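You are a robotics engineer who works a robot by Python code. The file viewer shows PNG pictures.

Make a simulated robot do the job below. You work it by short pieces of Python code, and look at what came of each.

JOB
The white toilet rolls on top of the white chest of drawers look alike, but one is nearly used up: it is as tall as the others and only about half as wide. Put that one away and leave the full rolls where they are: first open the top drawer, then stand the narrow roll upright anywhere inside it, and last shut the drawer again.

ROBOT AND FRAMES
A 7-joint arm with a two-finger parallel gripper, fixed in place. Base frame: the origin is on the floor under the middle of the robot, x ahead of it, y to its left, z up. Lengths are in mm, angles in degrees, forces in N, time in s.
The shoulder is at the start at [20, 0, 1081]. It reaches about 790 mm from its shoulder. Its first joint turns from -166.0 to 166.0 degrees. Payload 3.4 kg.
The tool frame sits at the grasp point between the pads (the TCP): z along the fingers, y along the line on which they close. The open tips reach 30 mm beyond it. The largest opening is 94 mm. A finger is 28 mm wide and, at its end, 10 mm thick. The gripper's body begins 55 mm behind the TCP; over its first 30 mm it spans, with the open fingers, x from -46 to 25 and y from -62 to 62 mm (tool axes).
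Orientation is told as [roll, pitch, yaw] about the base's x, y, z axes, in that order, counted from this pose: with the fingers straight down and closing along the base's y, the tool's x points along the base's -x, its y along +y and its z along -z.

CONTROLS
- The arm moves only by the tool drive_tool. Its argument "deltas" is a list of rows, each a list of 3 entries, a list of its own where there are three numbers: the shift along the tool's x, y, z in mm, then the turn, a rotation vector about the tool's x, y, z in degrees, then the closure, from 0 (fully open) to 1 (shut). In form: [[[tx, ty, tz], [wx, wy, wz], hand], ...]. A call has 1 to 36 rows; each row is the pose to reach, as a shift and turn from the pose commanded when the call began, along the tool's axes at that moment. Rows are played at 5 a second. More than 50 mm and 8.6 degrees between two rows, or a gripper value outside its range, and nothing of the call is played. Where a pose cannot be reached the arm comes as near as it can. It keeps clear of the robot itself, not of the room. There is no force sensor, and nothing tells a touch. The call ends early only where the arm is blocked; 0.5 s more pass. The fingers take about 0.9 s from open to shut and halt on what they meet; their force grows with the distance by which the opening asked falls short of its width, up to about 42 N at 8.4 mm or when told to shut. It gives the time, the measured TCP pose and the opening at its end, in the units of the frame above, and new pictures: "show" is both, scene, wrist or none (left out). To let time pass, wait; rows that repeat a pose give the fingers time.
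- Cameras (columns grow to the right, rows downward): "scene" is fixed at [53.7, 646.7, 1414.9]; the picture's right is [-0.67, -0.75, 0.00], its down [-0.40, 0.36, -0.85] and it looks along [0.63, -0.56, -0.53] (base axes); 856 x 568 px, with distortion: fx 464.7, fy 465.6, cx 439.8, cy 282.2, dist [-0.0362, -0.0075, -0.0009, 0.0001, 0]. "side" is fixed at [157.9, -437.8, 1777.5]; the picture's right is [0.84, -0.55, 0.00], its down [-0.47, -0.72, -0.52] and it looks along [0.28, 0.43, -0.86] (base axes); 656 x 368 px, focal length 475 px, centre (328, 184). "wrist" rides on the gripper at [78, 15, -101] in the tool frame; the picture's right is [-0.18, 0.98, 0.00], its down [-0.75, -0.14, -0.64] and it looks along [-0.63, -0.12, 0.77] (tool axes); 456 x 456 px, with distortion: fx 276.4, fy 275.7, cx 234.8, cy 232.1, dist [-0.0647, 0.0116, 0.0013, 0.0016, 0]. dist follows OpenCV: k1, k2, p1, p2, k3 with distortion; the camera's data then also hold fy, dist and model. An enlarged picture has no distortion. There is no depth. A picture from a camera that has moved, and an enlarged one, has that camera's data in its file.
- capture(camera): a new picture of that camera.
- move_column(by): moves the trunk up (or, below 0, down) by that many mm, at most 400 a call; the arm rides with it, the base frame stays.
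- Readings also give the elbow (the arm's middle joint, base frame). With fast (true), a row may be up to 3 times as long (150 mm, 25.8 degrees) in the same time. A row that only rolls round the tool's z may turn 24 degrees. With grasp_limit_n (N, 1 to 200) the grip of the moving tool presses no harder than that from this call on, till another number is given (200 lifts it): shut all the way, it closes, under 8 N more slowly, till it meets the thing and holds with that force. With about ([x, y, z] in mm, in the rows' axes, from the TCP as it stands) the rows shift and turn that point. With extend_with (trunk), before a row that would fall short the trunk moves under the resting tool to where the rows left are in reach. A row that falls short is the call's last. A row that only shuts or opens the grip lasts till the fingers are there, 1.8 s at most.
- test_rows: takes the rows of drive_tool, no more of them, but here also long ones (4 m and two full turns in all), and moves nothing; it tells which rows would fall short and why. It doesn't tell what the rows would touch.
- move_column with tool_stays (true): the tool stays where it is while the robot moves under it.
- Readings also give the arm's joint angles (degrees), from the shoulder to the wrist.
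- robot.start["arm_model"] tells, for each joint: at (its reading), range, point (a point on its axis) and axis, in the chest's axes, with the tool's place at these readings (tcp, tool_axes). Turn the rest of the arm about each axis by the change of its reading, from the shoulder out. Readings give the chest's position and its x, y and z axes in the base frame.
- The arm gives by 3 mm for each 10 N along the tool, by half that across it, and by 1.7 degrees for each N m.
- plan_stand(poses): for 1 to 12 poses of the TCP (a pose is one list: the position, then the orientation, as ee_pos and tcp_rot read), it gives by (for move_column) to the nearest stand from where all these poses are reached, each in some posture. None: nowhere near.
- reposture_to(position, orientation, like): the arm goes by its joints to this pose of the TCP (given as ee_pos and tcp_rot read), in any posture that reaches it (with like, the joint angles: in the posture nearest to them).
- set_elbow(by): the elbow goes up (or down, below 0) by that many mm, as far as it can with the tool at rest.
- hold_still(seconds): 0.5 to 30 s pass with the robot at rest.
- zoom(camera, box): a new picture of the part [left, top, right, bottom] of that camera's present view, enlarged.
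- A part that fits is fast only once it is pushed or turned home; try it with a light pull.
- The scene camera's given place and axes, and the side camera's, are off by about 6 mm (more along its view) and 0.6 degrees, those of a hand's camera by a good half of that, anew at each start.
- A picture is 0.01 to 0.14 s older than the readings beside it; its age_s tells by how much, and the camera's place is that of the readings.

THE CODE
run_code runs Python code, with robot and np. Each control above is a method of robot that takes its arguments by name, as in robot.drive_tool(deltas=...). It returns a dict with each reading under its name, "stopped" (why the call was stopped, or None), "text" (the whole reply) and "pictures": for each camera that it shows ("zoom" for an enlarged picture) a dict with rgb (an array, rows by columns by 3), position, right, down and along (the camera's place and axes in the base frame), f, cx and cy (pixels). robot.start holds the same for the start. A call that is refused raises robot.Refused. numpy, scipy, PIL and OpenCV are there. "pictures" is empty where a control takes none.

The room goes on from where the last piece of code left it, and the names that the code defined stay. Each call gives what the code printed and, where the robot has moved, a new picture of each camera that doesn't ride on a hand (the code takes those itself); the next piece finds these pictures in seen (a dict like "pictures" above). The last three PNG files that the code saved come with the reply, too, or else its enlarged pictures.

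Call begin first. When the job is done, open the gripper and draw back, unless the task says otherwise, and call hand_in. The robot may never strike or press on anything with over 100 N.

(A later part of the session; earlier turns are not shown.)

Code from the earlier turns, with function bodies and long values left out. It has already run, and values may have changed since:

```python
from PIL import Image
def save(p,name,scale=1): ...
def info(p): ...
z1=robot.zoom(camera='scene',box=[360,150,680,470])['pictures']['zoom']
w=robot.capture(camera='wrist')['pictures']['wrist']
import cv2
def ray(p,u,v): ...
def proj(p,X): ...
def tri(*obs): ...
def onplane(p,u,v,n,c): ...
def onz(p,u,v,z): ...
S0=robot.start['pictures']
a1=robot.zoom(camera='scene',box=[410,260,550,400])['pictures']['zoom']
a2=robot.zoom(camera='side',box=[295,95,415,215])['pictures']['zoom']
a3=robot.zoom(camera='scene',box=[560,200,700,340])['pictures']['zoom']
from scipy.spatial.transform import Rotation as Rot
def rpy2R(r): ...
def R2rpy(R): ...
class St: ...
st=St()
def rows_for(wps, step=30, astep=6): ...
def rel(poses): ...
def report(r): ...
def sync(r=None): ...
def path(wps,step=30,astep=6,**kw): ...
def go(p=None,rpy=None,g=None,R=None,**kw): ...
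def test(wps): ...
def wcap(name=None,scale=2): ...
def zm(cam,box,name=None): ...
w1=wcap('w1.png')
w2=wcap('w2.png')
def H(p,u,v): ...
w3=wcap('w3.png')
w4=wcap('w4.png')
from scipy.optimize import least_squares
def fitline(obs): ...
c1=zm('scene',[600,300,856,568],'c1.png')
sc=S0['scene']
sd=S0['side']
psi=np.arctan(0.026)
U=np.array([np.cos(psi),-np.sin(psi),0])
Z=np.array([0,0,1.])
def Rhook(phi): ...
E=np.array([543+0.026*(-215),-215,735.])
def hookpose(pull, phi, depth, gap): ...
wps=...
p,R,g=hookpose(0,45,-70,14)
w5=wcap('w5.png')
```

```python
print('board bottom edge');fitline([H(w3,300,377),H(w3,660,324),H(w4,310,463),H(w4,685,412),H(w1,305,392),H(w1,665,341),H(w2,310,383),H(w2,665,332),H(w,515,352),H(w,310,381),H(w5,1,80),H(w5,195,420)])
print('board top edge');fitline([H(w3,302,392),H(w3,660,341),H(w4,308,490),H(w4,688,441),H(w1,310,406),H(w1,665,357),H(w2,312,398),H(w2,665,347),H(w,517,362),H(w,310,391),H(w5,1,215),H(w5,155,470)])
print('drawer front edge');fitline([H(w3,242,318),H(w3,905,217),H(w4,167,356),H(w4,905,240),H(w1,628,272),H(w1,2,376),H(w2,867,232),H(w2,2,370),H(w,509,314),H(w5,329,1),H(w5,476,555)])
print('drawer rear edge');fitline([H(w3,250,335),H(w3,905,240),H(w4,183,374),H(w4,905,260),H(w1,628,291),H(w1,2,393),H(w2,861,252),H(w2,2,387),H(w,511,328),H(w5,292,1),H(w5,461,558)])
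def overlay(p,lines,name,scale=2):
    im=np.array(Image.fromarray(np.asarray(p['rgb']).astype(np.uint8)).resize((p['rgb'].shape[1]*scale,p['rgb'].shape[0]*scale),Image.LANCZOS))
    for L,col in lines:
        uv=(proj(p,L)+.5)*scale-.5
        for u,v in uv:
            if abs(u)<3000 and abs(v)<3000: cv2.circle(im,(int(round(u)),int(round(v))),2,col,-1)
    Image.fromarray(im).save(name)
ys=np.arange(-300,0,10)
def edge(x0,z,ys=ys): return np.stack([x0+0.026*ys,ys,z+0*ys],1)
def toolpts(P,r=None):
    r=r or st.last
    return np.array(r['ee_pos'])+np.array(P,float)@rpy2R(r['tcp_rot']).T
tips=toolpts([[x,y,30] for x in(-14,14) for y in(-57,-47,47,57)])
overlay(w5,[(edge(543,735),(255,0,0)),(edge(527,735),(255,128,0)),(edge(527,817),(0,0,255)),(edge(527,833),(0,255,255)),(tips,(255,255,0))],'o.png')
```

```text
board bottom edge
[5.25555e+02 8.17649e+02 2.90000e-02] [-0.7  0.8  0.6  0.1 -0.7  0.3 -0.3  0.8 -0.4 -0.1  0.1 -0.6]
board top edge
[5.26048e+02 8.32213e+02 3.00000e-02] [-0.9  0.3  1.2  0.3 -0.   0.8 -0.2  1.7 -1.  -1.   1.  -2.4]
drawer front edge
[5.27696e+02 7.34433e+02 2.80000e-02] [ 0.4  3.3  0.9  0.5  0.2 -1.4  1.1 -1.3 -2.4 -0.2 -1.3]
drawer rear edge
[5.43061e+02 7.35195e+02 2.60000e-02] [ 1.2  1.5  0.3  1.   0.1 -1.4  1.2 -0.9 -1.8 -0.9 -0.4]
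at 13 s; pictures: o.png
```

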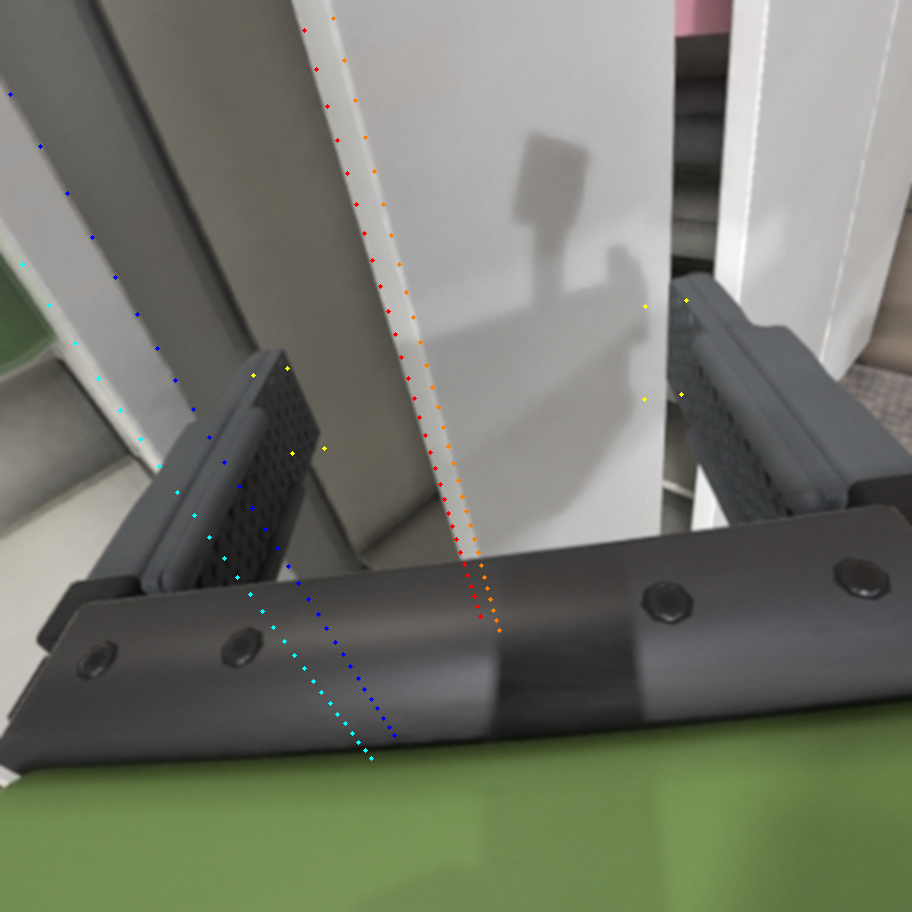

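```python
t1=zm('scene',[570,260,660,350]); t2=zm('side',[345,245,425,325]); t3=zm('wrist',[100,100,380,380])
r5=st.last
overlay(t1,[(tips,(255,255,0)),(edge(543,735),(255,0,0)),(edge(527,735),(255,128,0)),(edge(527,817),(0,0,255)),(edge(527,833),(0,255,255))],'t1.png',1)
overlay(t2,[(tips,(255,255,0)),(edge(543,735),(255,0,0)),(edge(527,735),(255,128,0)),(edge(527,833),(0,255,255))],'t2.png',2)
overlay(t3,[(tips,(255,255,0))],'t3.png',2)
```

```text
at 13 s; pictures: t1.png, t2.png, t3.png
```

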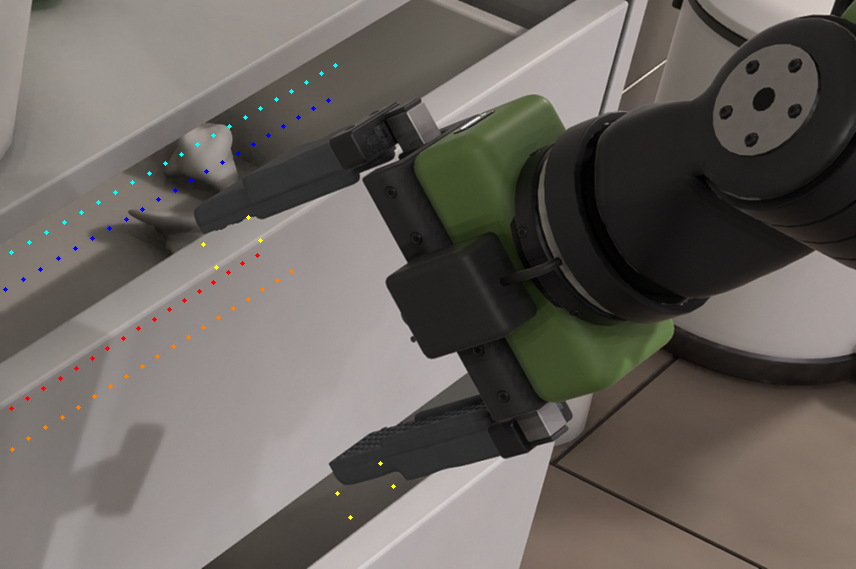

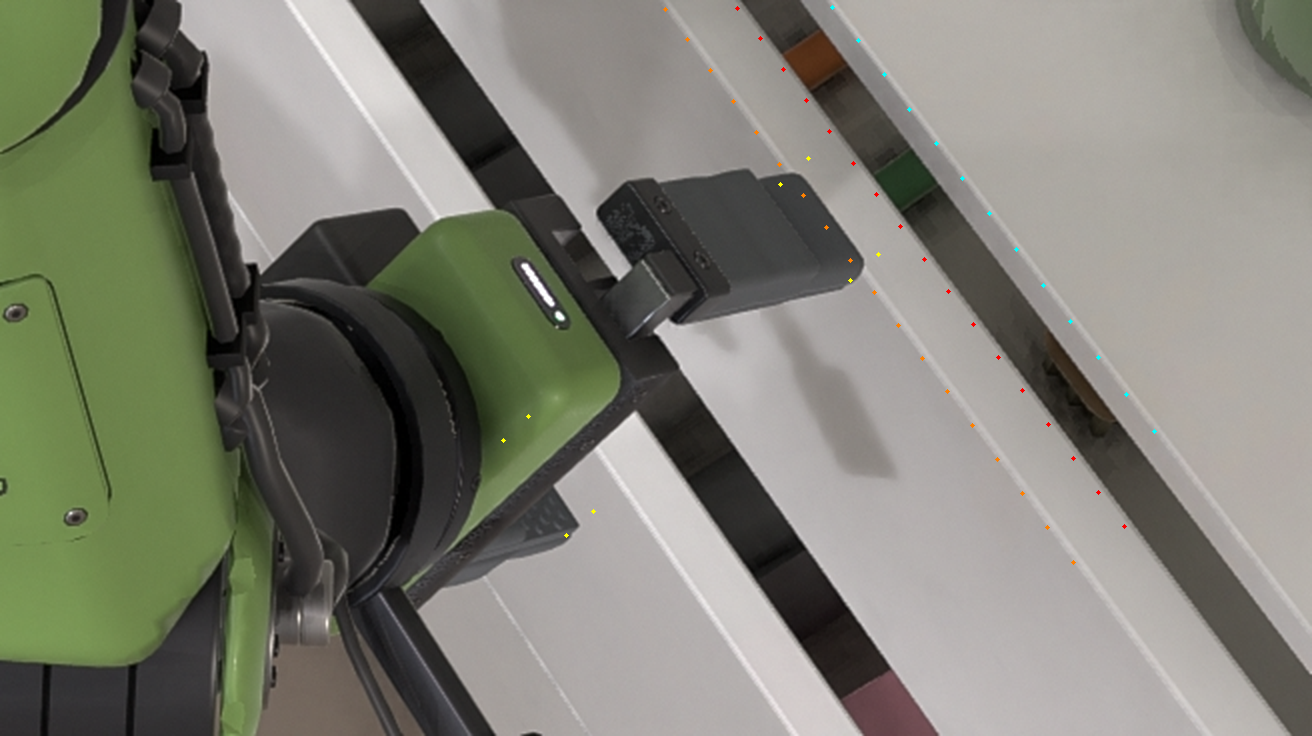

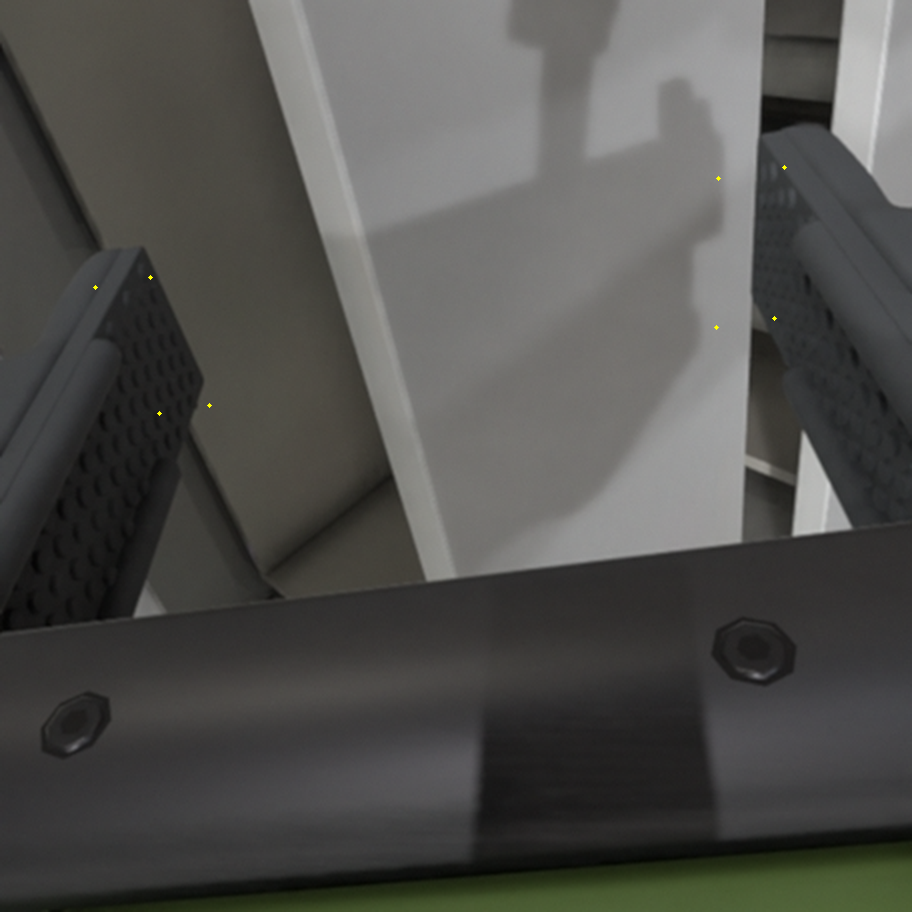

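```python
def camtype(p):
    pos=np.array(p['position'])
    if np.linalg.norm(pos-sc['position'])<5: return 1
    if np.linalg.norm(pos-sd['position'])<5: return 2
    return 0
def corr(p,D=None):
    D=CAL if D is None else D
    d=D[camtype(p)]; A=np.stack([p['right'],p['down'],p['along']],1)
    u,_,vt=np.linalg.svd(A); A=u@vt
    q=dict(p); q['position']=np.array(p['position'])+A@d[:3]
    B=A@Rot.from_rotvec(np.radians(d[3:])).as_matrix()
    q['right'],q['down'],q['along']=B.T
    return q
pts={
 'd1L':[H(w,509,314),H(w1,628,272),H(w2,867,232),(a1,351,487),(a2,233,207)],
 'd1Lb':[H(w,501,248),H(w1,585,168),H(w2,763,137),(z1,319,507)],
 'd2L':[H(w,498,218),H(w1,576,126),H(w2,751,93),(z1,329,540),(a2,217,343)],
 'screw':[H(w,509,401),H(w1,646,406),(a1,316,293),(a2,277,126)],
 'd1R':[H(w3,242,318),H(w4,167,356),(a3,494,246)],
 'd1Rb':[H(w2,28,268),H(w3,288,207),H(w4,210,156),(a3,440,448)],
 'd2R':[H(w2,34,228),H(w3,289,166),H(w4,204,94),(a3,451,509)],
 'roll':[(a1,333,93),(a2,319,60),H(w,484,496)],
 'sideL':[(a1,324,349),(a2,221,117),H(w,541,362)],
}
T=lambda P: toolpts([P],r5)[0]
known=[(T([14,-47,30]),H(t3,146,247)),(T([-14,-47,30]),H(t3,204,381)),(T([14,47,30]),H(t3,760,137)),(T([-14,47,30]),H(t3,752,295)),
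       (T([-14,-47,30]),(t1,204,234)),(T([-14,47,30]),(t1,330,464)),(T([14,47,30]),H(t2,579,524))]
lines={
 'bb':[H(w3,300,377),H(w3,660,324),H(w4,310,463),H(w4,685,412),H(w1,305,392),H(w1,665,341),H(w2,310,383),H(w2,665,332),H(w,515,352),H(w,310,381),H(w5,1,80),H(w5,195,420),(t1,1,243),(t1,412,1)],
 'df':[H(w3,242,318),H(w3,905,217),H(w4,167,356),H(w4,905,240),H(w1,628,272),H(w1,2,376),H(w2,867,232),H(w2,2,370),H(w,509,314),H(w5,329,1),H(w5,476,555),(t1,1,408),(t1,300,217),H(t2,672,1),H(t2,1240,730)],
 'dr':[H(w3,250,335),H(w3,905,240),H(w4,183,374),H(w4,905,260),H(w1,628,291),H(w1,2,393),H(w2,861,252),H(w2,2,387),H(w,511,328),H(w5,292,1),H(w5,461,558),(t1,1,365),(t1,575,1),H(t2,741,1),H(t2,1290,730)]}
def perp(X,ob,D):
    p,u,v=ob; q=corr(p,D); o,d=ray(q,u,v); e=(X-o)-d*((X-o)@d); return np.array([e@q['right'],e@q['down']])
def F(x):
    D=x[:18].reshape(3,6); out=[D[0]/[3,3,5,.35,.35,.35],D[1]/[5,5,9,.6,.6,.6],D[2]/[5,5,9,.6,.6,.6]]; i=18
    for k,o in pts.items():
        for ob in o: out.append(perp(x[i:i+3],ob,D)/1.5)
        i+=3
    for X,ob in known: out.append(perp(X,ob,D)/1.2)
    for k,o in lines.items():
        P=np.array([x[i],0,x[i+1]]);Dv=np.array([x[-1],1,0]);i+=2
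        for p,u,v in o:
            oo,d=ray(corr(p,D),u,v);n=np.cross(d,Dv);n/=np.linalg.norm(n);out.append([(P-oo)@n/1.5])
    return np.concatenate(out)
x0=np.concatenate([np.zeros(18)]+[tri(*o)[0] for o in pts.values()]+[[526,817,527,735,543,735,.026]])
s=least_squares(F,x0,loss='soft_l1'); CAL=s.x[:18].reshape(3,6)
print(CAL.round(2)); print(np.round(s.fun,1))
for j,k in enumerate(pts): print(k,s.x[18+3*j:21+3*j].round(1))
print(s.x[-7:].round(3))
```

```text
[[-2.13  3.    9.34 -0.13 -0.16  0.15]
 [ 0.98  0.91  6.95 -0.41  0.26  0.43]
 [ 1.03  1.58  5.22  0.21  0.23  0.37]]
[-0.7  1.   1.9 -0.4 -0.5  0.4  0.2  0.2  0.8 -0.7  0.4  0.7  0.2  0.3
  0.6  0.3  0.4  0.6  0.  -1.5  0.3 -0.2 -0.6 -0.1 -0.  -0.5  0.5 -0.8
 -0.1  0.  -0.2  0.3  0.3 -0.4 -0.1  0.1 -0.5  0.4  0.4  0.3 -0.2  0.3
  0.4  0.7 -0.3 -0.2  0.6  0.2 -0.3 -0.2  0.3 -0.1  0.1  0.   0.2 -0.
 -0.2  0.2 -0.1  0.1 -0.2  0.3  0.3  0.5 -0.2 -1.2 -0.  -0.   0.5  0.2
  0.   0.6 -0.2 -2.4  0.2 -0.3  0.3  0.2 -0.1  0.6  0.6  1.  -0.4 -0.3
 -0.3  0.4 -0.   0.1 -0.  -0.   0.7  0.7 -0.4 -0.2 -0.3  0.6  0.4  1.4
 -0.5  0.   0.3 -0.1 -0.1  0.4  0.2 -0.5 -0.2 -0.1  0.1  0.2 -0.2  0.4
  0.5 -0.2 -0.3 -0.1  0.4  1.5  0.  -1.  -0.  -0.2  0.2 -0.2 -1.1  0.4
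 -0.9  1.   1.   0.2 -2.7  0.4  0.2 -0.4 -0.3  0.  -0.5  0.4 -0.4 -0.7
  0.4  0.2  0.5 -0.6  0.1  0.4]
d1L [538.3 150.5 735.2]
d1Lb [538.4 150.2 555.8]
d2L [516.5 151.2 510.6]
screw [574.6 141.  831.7]
d1R [ 517.3 -587.2  735.2]
d1Rb [ 515.9 -586.4  556.5]
d2R [ 495.2 -586.6  509.4]
roll [592.  114.7 927.5]
sideL [539.5 170.7 835.7]
[5.32261e+02 8.17255e+02 5.35624e+02 7.33396e+02 5.49583e+02 7.36157e+02
 2.80000e-02]
at 13 s; pictures: none, as the robot has not moved
```

```python
psi=np.arctan(0.028)
U=np.array([np.cos(psi),-np.sin(psi),0]); V=np.array([np.sin(psi),np.cos(psi),0])
def edge(x0,z,ys=ys): return np.stack([x0+0.028*ys,ys,z+0*ys],1)
E=np.array([549.6+0.028*(-215),-215,736.])
sync()
r=path([hookpose(0,45,-60,10),hookpose(0,45,-5,10),hookpose(0,45,-5,10)],step=12)
w6=wcap('w6.png')
s1=zm('scene',[540,250,660,370],'s1.png')
s2=zm('side',[330,220,450,340],'s2.png')
```

```text
{'stopped': None, 'time': 14.4, 'ee_pos': [494.1, -213.0, 733.2], 'tcp_rot': [-44.7, -0.4, 88.7], 'finger_gap': 94.0, 'joint angles': [25.9, 77.9, -19.2, 94.9, -40.8, -32.2, -121.1], 'elbow': [306.3, -151.9, 1115.9], 'trunk travel left (down, up)': [-200.0, 186.0]}
err [ 1.4  0.6 -1.4]
at 14 s; pictures: scene, side, w6.png, s1.png, s2.png
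```

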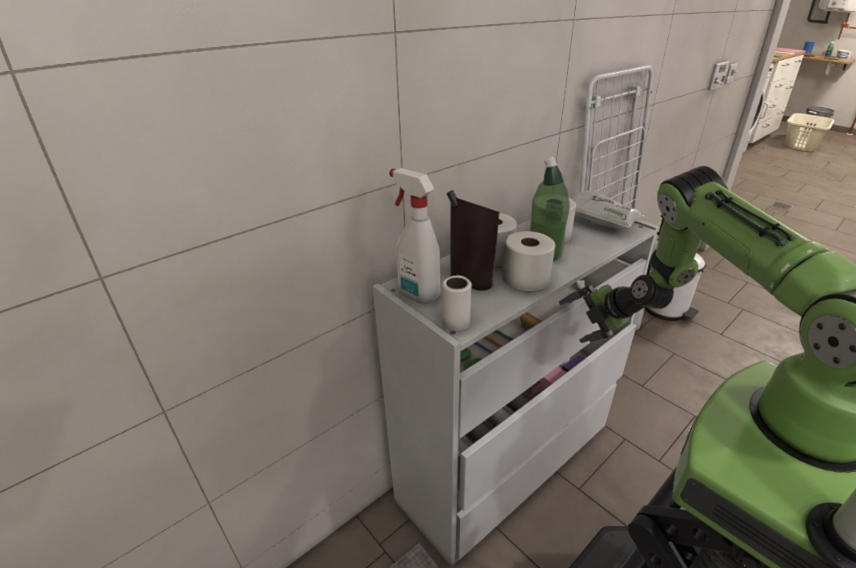

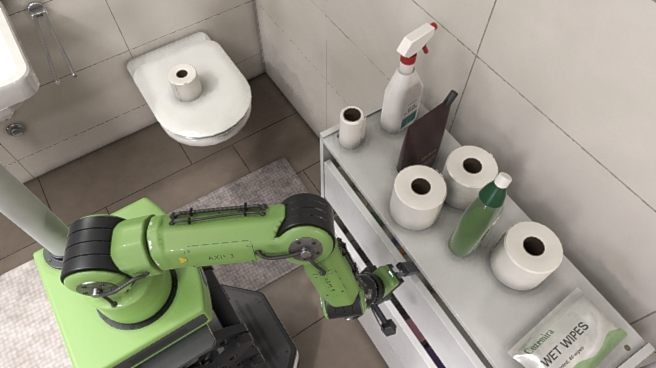

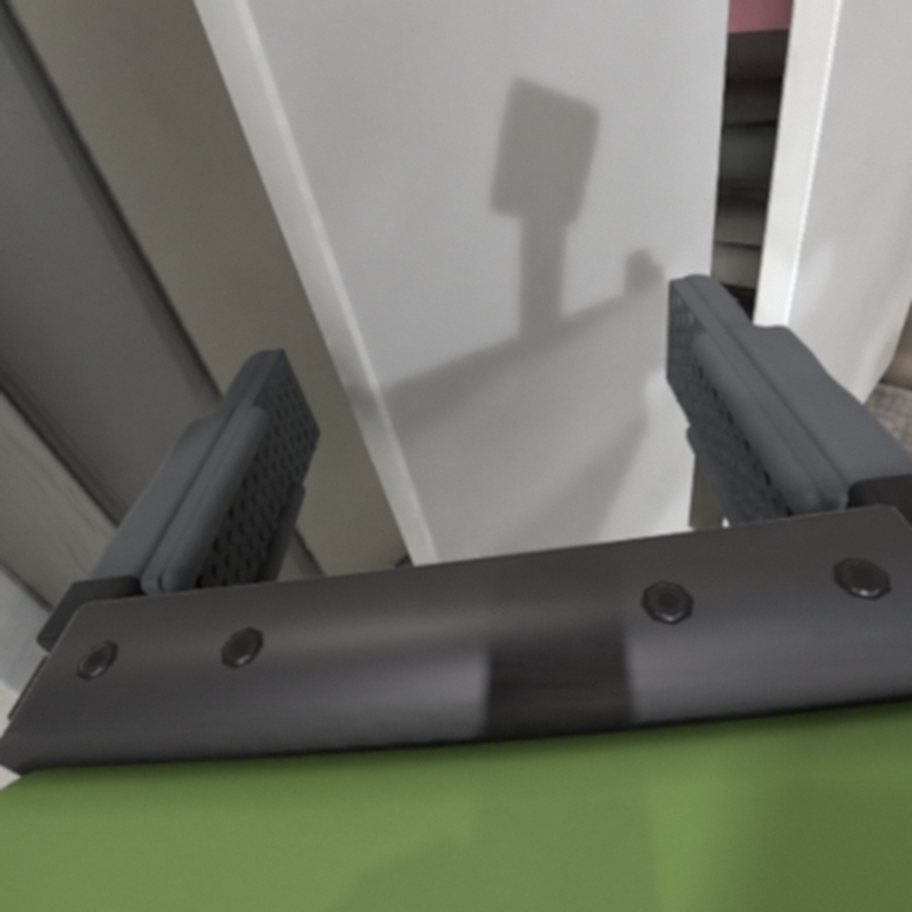

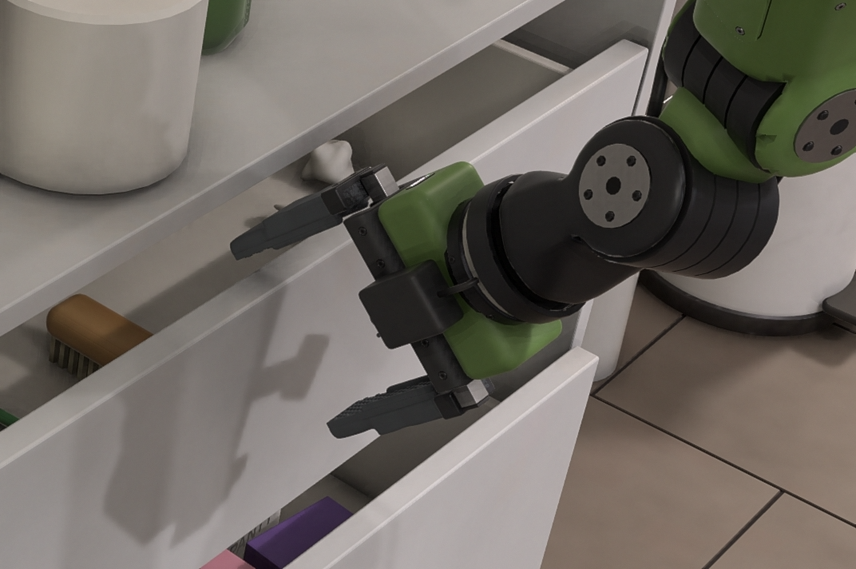

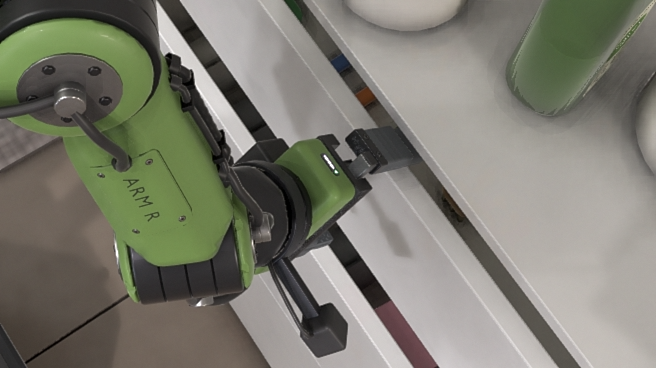

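```python
r=path([hookpose(0,45,32,10),hookpose(0,45,32,10)],step=10)
r=path([hookpose(0,43,34,0),hookpose(25,38,34,0),hookpose(25,38,34,0)],step=5,astep=2)
w7=wcap('w7.png')
s1=zm('scene',[440,230,680,470],'s1.png')
```

```text
{'stopped': None, 'time': 15.7, 'ee_pos': [519.4, -212.2, 707.3], 'tcp_rot': [-44.7, -0.4, 88.6], 'finger_gap': 94.0, 'joint angles': [25.0, 83.0, -17.3, 84.9, -35.5, -29.4, -114.9], 'elbow': [309.5, -147.1, 1086.4], 'trunk travel left (down, up)': [-200.0, 186.0]}
err [ 0.6  2.1 -1.1]
{'stopped': None, 'time': 17.8, 'ee_pos': [485.5, -212.1, 704.4], 'tcp_rot': [-37.9, -0.2, 88.5], 'finger_gap': 94.0, 'joint angles': [24.0, 80.2, -19.4, 91.1, -34.9, -26.1, -115.4], 'elbow': [309.5, -140.1, 1103.2], 'trunk travel left (down, up)': [-200.0, 186.0]}
err [1.5 1.2 0.5]
at 18 s; pictures: scene, side, w7.png, s1.png
```

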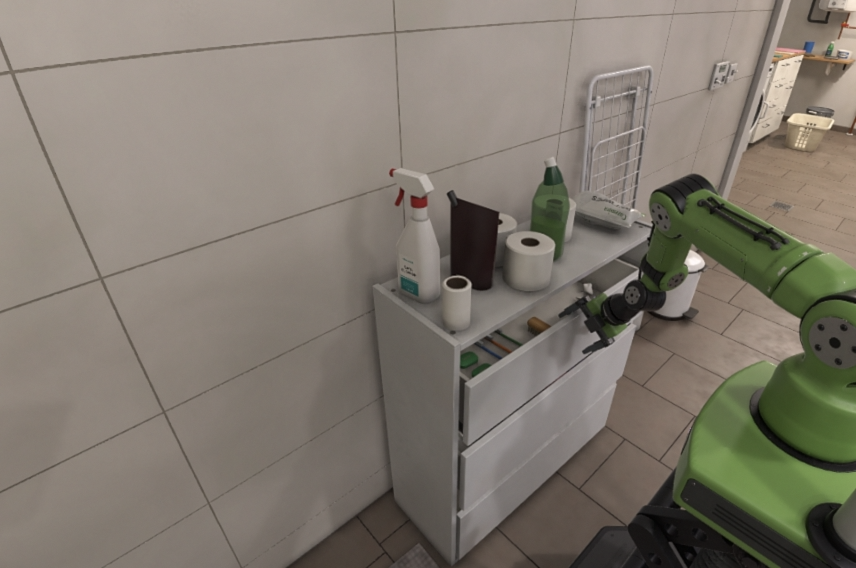

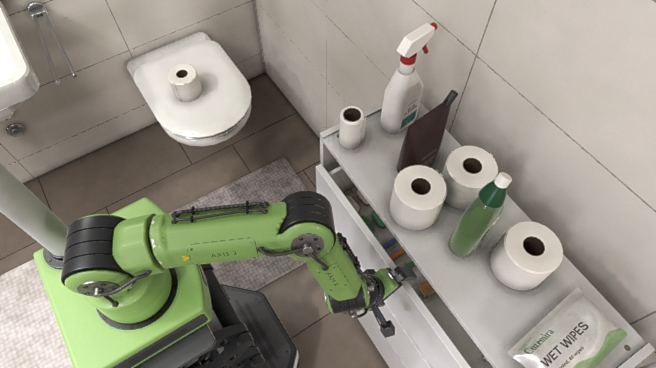

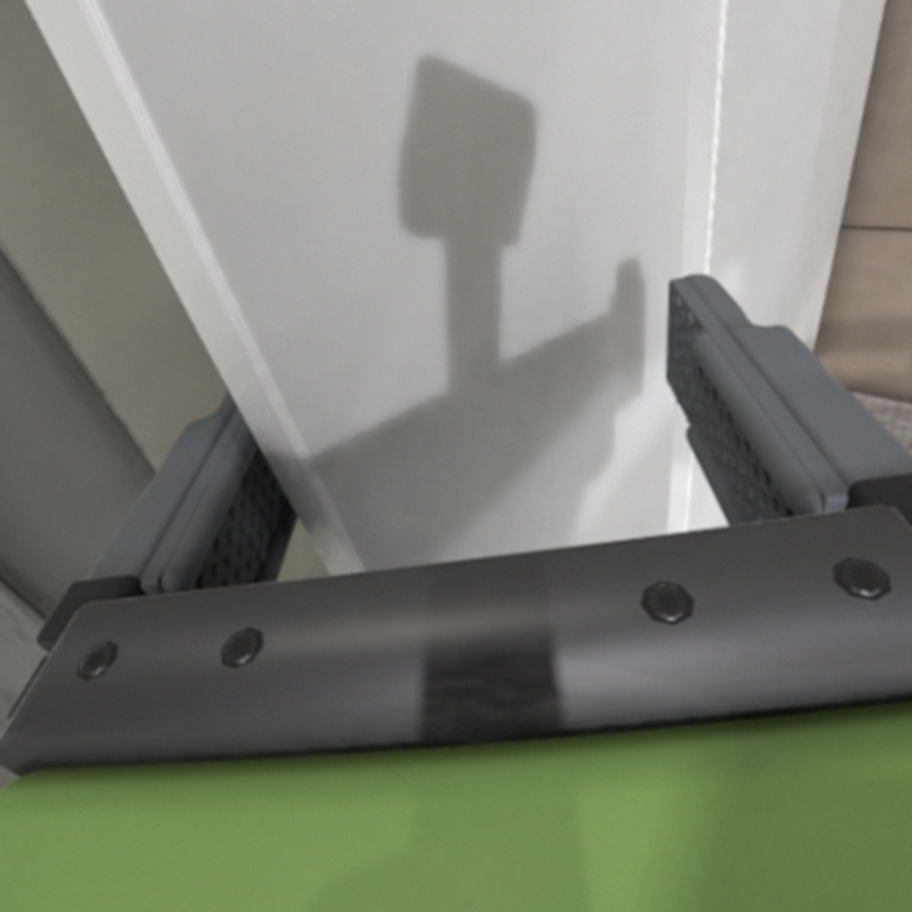

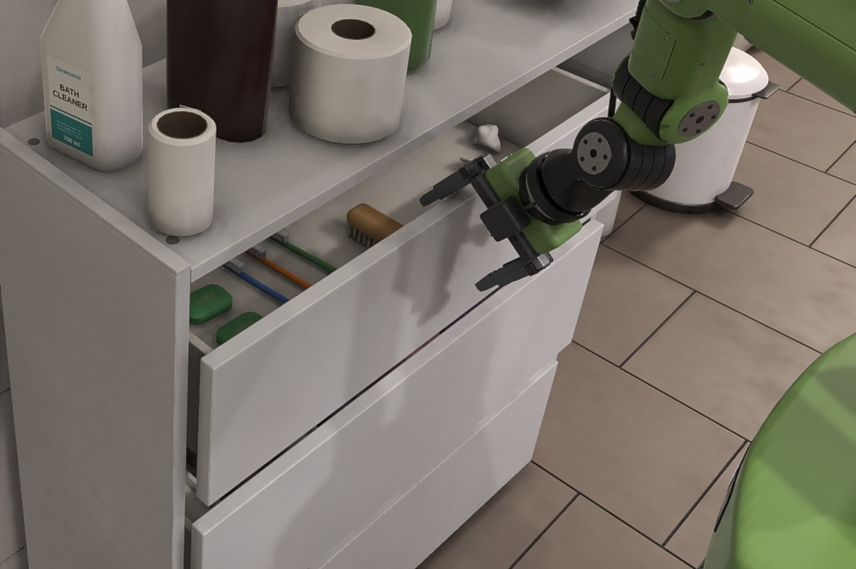

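```python
r=path([hookpose(70,20,34,0),hookpose(70,20,34,0)],step=6,astep=2)
r=path([hookpose(110,8,34,0),hookpose(110,8,34,0)],step=6,astep=2)
if np.linalg.norm(np.array(r['ee_pos'])-st.p)<5:
    r=path([hookpose(130,5,34,0),hookpose(130,5,34,0)],step=5,astep=2)
w8=wcap('w8.png')
s1=zm('scene',[440,230,700,490],'s1.png')
s2=zm('side',[270,120,520,368],'s2.png')
```

```text
{'stopped': None, 'time': 20.4, 'ee_pos': [432.9, -210.7, 715.6], 'tcp_rot': [-19.9, 0.3, 88.4], 'finger_gap': 94.0, 'joint angles': [19.7, 73.5, -23.8, 96.8, -30.1, -8.6, -110.8], 'elbow': [314.4, -121.4, 1141.8], 'trunk travel left (down, up)': [-200.0, 186.0]}
err [ 2.1  1.1 -0.6]
{'stopped': None, 'time': 22.4, 'ee_pos': [387.3, -210.6, 723.7], 'tcp_rot': [-7.7, -0.2, 88.4], 'finger_gap': 94.0, 'joint angles': [17.7, 70.7, -26.7, 99.6, -28.5, 3.5, -110.1], 'elbow': [313.5, -108.9, 1158.0], 'trunk travel left (down, up)': [-200.0, 186.0]}
err [-0.4  0.  -1.8]
{'stopped': None, 'time': 23.7, 'ee_pos': [368.4, -210.3, 728.5], 'tcp_rot': [-4.9, 0.2, 88.4], 'finger_gap': 94.0, 'joint angles': [17.1, 69.6, -27.7, 102.5, -28.0, 4.5, -111.2], 'elbow': [314.2, -108.8, 1163.1], 'trunk travel left (down, up)': [-200.0, 186.0]}
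err [ 1.2 -0.2  0.6]
at 24 s; pictures: scene, side, w8.png, s1.png, s2.png
```

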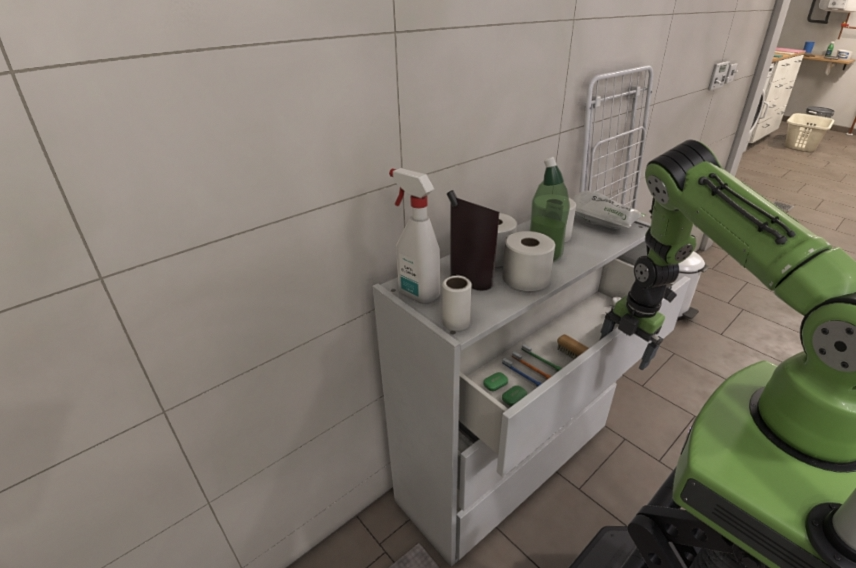

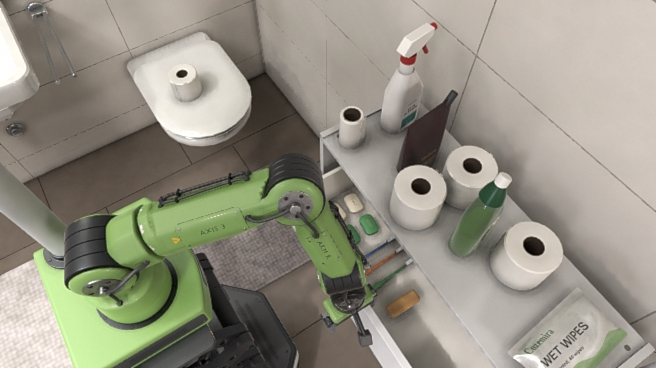

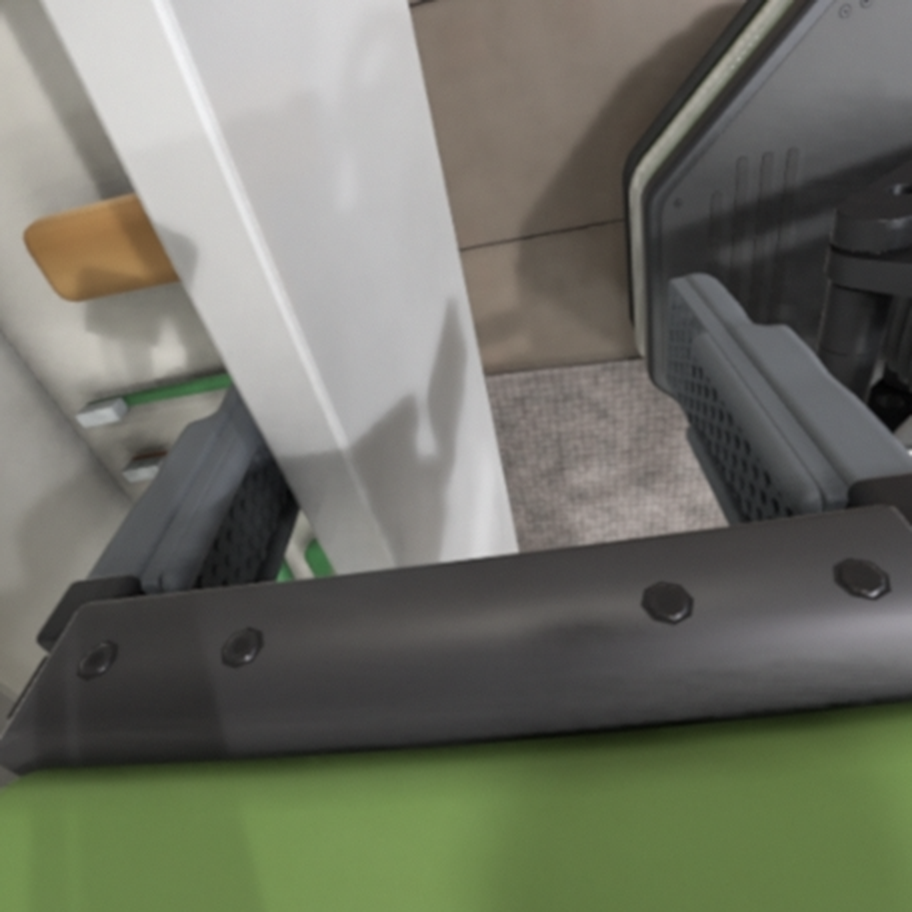

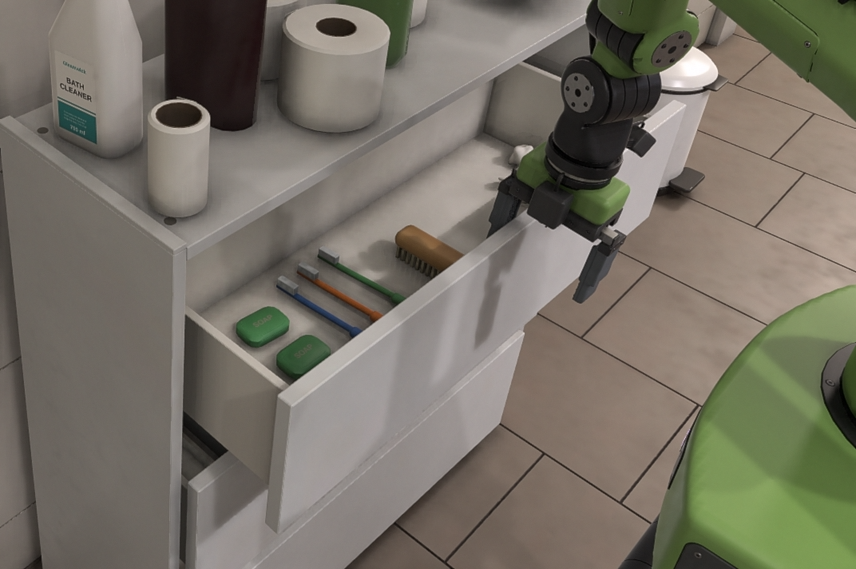

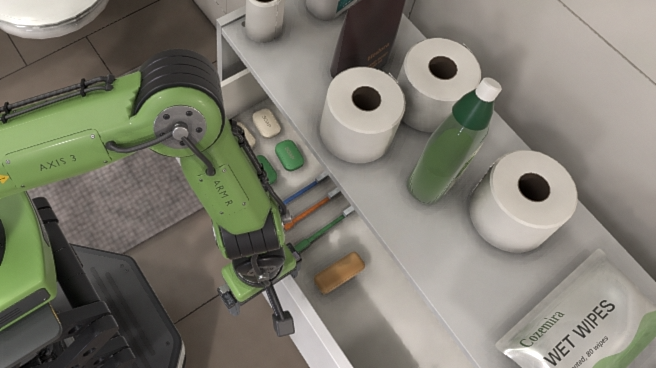

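```python
for pull in range(136,179,6):
    r=path([hookpose(pull,5,34,0)]*2,step=4,astep=2)
    e=np.array(r['ee_pos'])-st.p
    if e@U>4.0 or r['stopped']:
        print('resistance at',pull); break
w9=wcap('w9.png')
s1=zm('scene',[440,230,720,510],'s1.png')
```

```text
{'stopped': None, 'time': 24.5, 'ee_pos': [361.1, -209.4, 728.2], 'tcp_rot': [-5.0, 0.2, 88.4], 'finger_gap': 94.0, 'joint angles': [17.4, 69.5, -27.9, 104.1, -28.2, 3.2, -112.2], 'elbow': [314.9, -109.5, 1161.6], 'trunk travel left (down, up)': [-200.0, 186.0]}
err [-0.1  0.5  0.3]
{'stopped': None, 'time': 25.3, 'ee_pos': [356.6, -210.0, 726.3], 'tcp_rot': [-4.9, 0.2, 88.4], 'finger_gap': 94.0, 'joint angles': [17.5, 69.4, -28.1, 105.3, -28.3, 2.4, -112.9], 'elbow': [313.8, -109.3, 1166.6], 'trunk travel left (down, up)': [-200.0, 186.0]}
err [ 1.4 -0.3 -1.6]
{'stopped': None, 'time': 26.1, 'ee_pos': [352.4, -209.3, 726.5], 'tcp_rot': [-5.0, 0.2, 88.4], 'finger_gap': 94.0, 'joint angles': [17.8, 69.4, -28.3, 106.3, -28.5, 1.5, -113.8], 'elbow': [312.9, -110.0, 1164.9], 'trunk travel left (down, up)': [-200.0, 186.0]}
err [ 3.2  0.3 -1.4]
{'stopped': None, 'time': 26.7, 'ee_pos': [344.5, -208.5, 727.1], 'tcp_rot': [-4.9, 0.2, 88.4], 'finger_gap': 94.0, 'joint angles': [18.0, 69.2, -28.5, 107.7, -28.6, 0.5, -114.6], 'elbow': [312.0, -109.7, 1166.9], 'trunk travel left (down, up)': [-200.0, 186.0]}
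err [ 1.3  0.9 -0.8]
{'stopped': None, 'time': 27.5, 'ee_pos': [337.7, -209.1, 726.6], 'tcp_rot': [-5.0, 0.1, 88.5], 'finger_gap': 94.0, 'joint angles': [18.4, 69.2, -28.6, 109.0, -28.9, -0.6, -115.8], 'elbow': [306.0, -111.3, 1170.6], 'trunk travel left (down, up)': [-200.0, 186.0]}
err [ 0.5  0.1 -1.3]
{'stopped': None, 'time': 28.5, 'ee_pos': [331.6, -209.2, 727.1], 'tcp_rot': [-4.9, 0.2, 88.4], 'finger_gap': 94.0, 'joint angles': [18.6, 69.1, -28.8, 110.5, -29.0, -1.8, -116.8], 'elbow': [309.2, -116.4, 1166.8], 'trunk travel left (down, up)': [-200.0, 186.0]}
err [ 0.4 -0.1 -0.8]
{'stopped': None, 'time': 29.1, 'ee_pos': [326.6, -207.4, 726.9], 'tcp_rot': [-4.9, 0.2, 88.4], 'finger_gap': 94.0, 'joint angles': [18.8, 69.0, -29.0, 111.6, -29.1, -2.6, -117.5], 'elbow': [311.3, -113.3, 1168.2], 'trunk travel left (down, up)': [-200.0, 186.0]}
err [ 1.4  1.5 -1. ]
{'stopped': None, 'time': 29.9, 'ee_pos': [319.2, -207.6, 724.7], 'tcp_rot': [-4.9, 0.2, 88.4], 'finger_gap': 94.0, 'joint angles': [19.1, 68.8, -29.2, 113.0, -29.3, -3.6, -118.5], 'elbow': [305.7, -116.0, 1165.8], 'trunk travel left (down, up)': [-200.0, 186.0]}
err [ 0.   1.1 -3.2]
at 30 s; pictures: scene, side, w9.png, s1.png
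```

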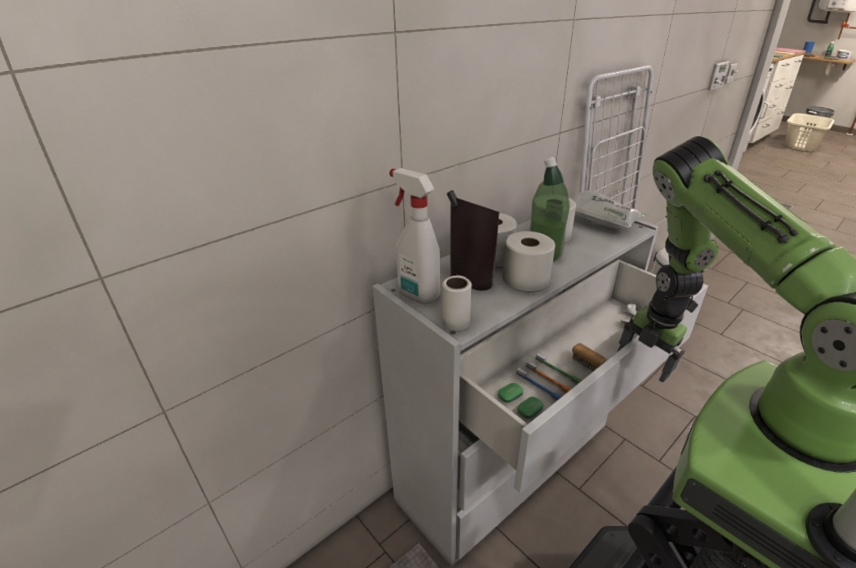

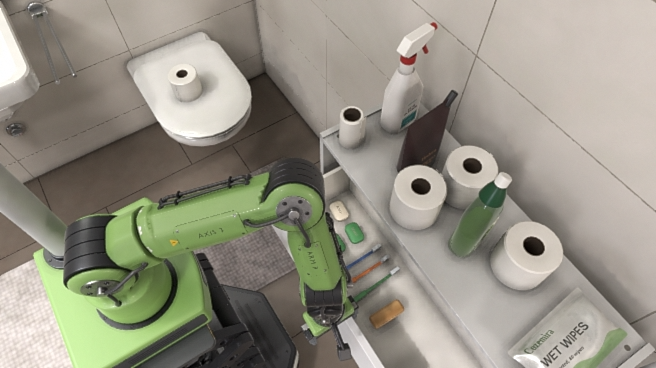

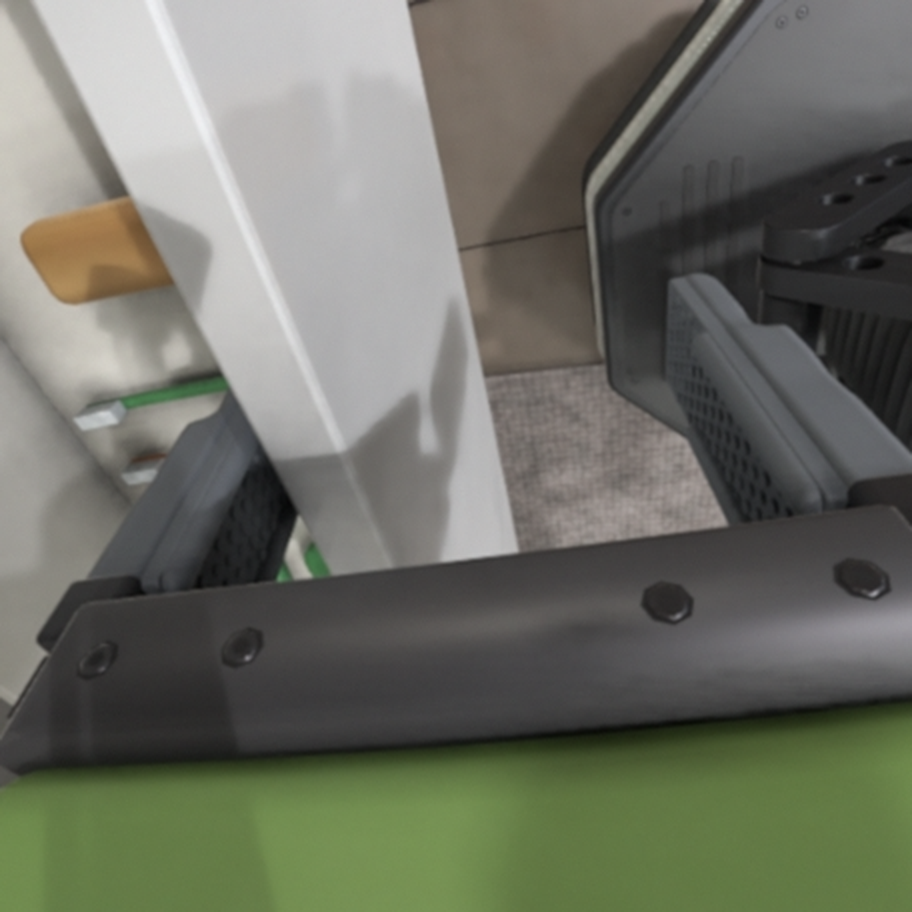

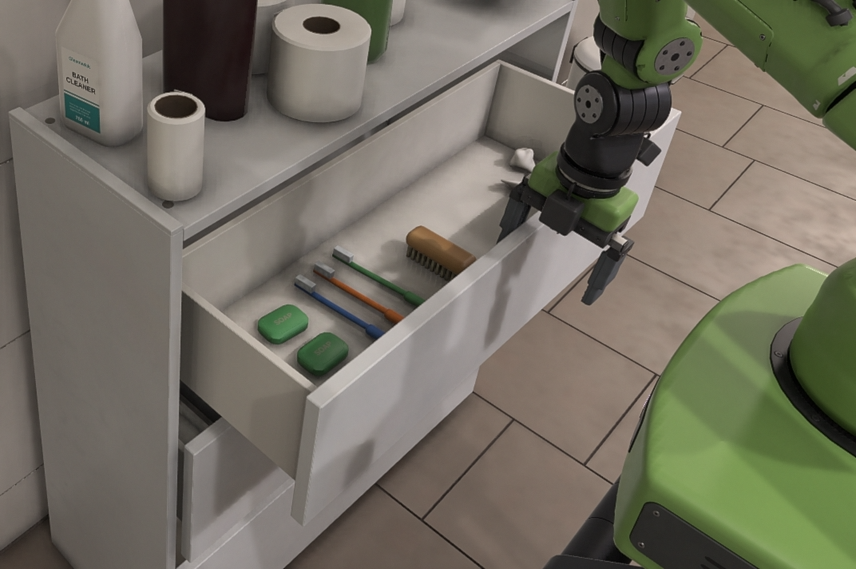

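```python
p,R,g=hookpose(166,5,34,0)
r=path([(p,R,0),(p+[0,0,80],R,0)],step=12)
r=path([([370,-260,900],rpy2R([0,0,45]),0),([420,-330,900],rpy2R([0,0,-1.6]),0),([420,-330,900],rpy2R([0,0,-1.6]),0)],step=25,astep=7)
v1=wcap('v1.png')
sync()
r=path([([420,-200,900],st.R,0)]*2,step=25)
v2=wcap('v2.png')
```

```text
{'stopped': None, 'time': 32.5, 'ee_pos': [334.7, -209.9, 805.4], 'tcp_rot': [-4.9, 0.2, 88.4], 'finger_gap': 94.0, 'joint angles': [16.7, 55.8, -32.1, 116.0, -29.0, 7.0, -118.5], 'elbow': [285.2, -98.3, 1235.7], 'trunk travel left (down, up)': [-200.0, 186.0]}
err [ 3.5 -0.8 -2.5]
{'stopped': None, 'time': 35.9, 'ee_pos': [423.0, -332.2, 896.6], 'tcp_rot': [0.3, 0.5, -1.5], 'finger_gap': 94.0, 'joint angles': [36.1, 58.5, -12.3, 66.3, -18.1, 54.9, -26.2], 'elbow': [250.6, -177.6, 1220.2], 'trunk travel left (down, up)': [-200.0, 186.0]}
err [ 3.  -2.2 -3.4]
{'stopped': None, 'time': 37.6, 'ee_pos': [416.8, -198.8, 899.6], 'tcp_rot': [0.1, 0.4, -1.4], 'finger_gap': 94.0, 'joint angles': [20.1, 45.9, -12.6, 94.8, -11.7, 39.8, -20.1], 'elbow': [255.0, -94.9, 1278.9], 'trunk travel left (down, up)': [-200.0, 186.0]}
err [-3.2  1.2 -0.4]
at 38 s; pictures: scene, side, v1.png, v2.png
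```

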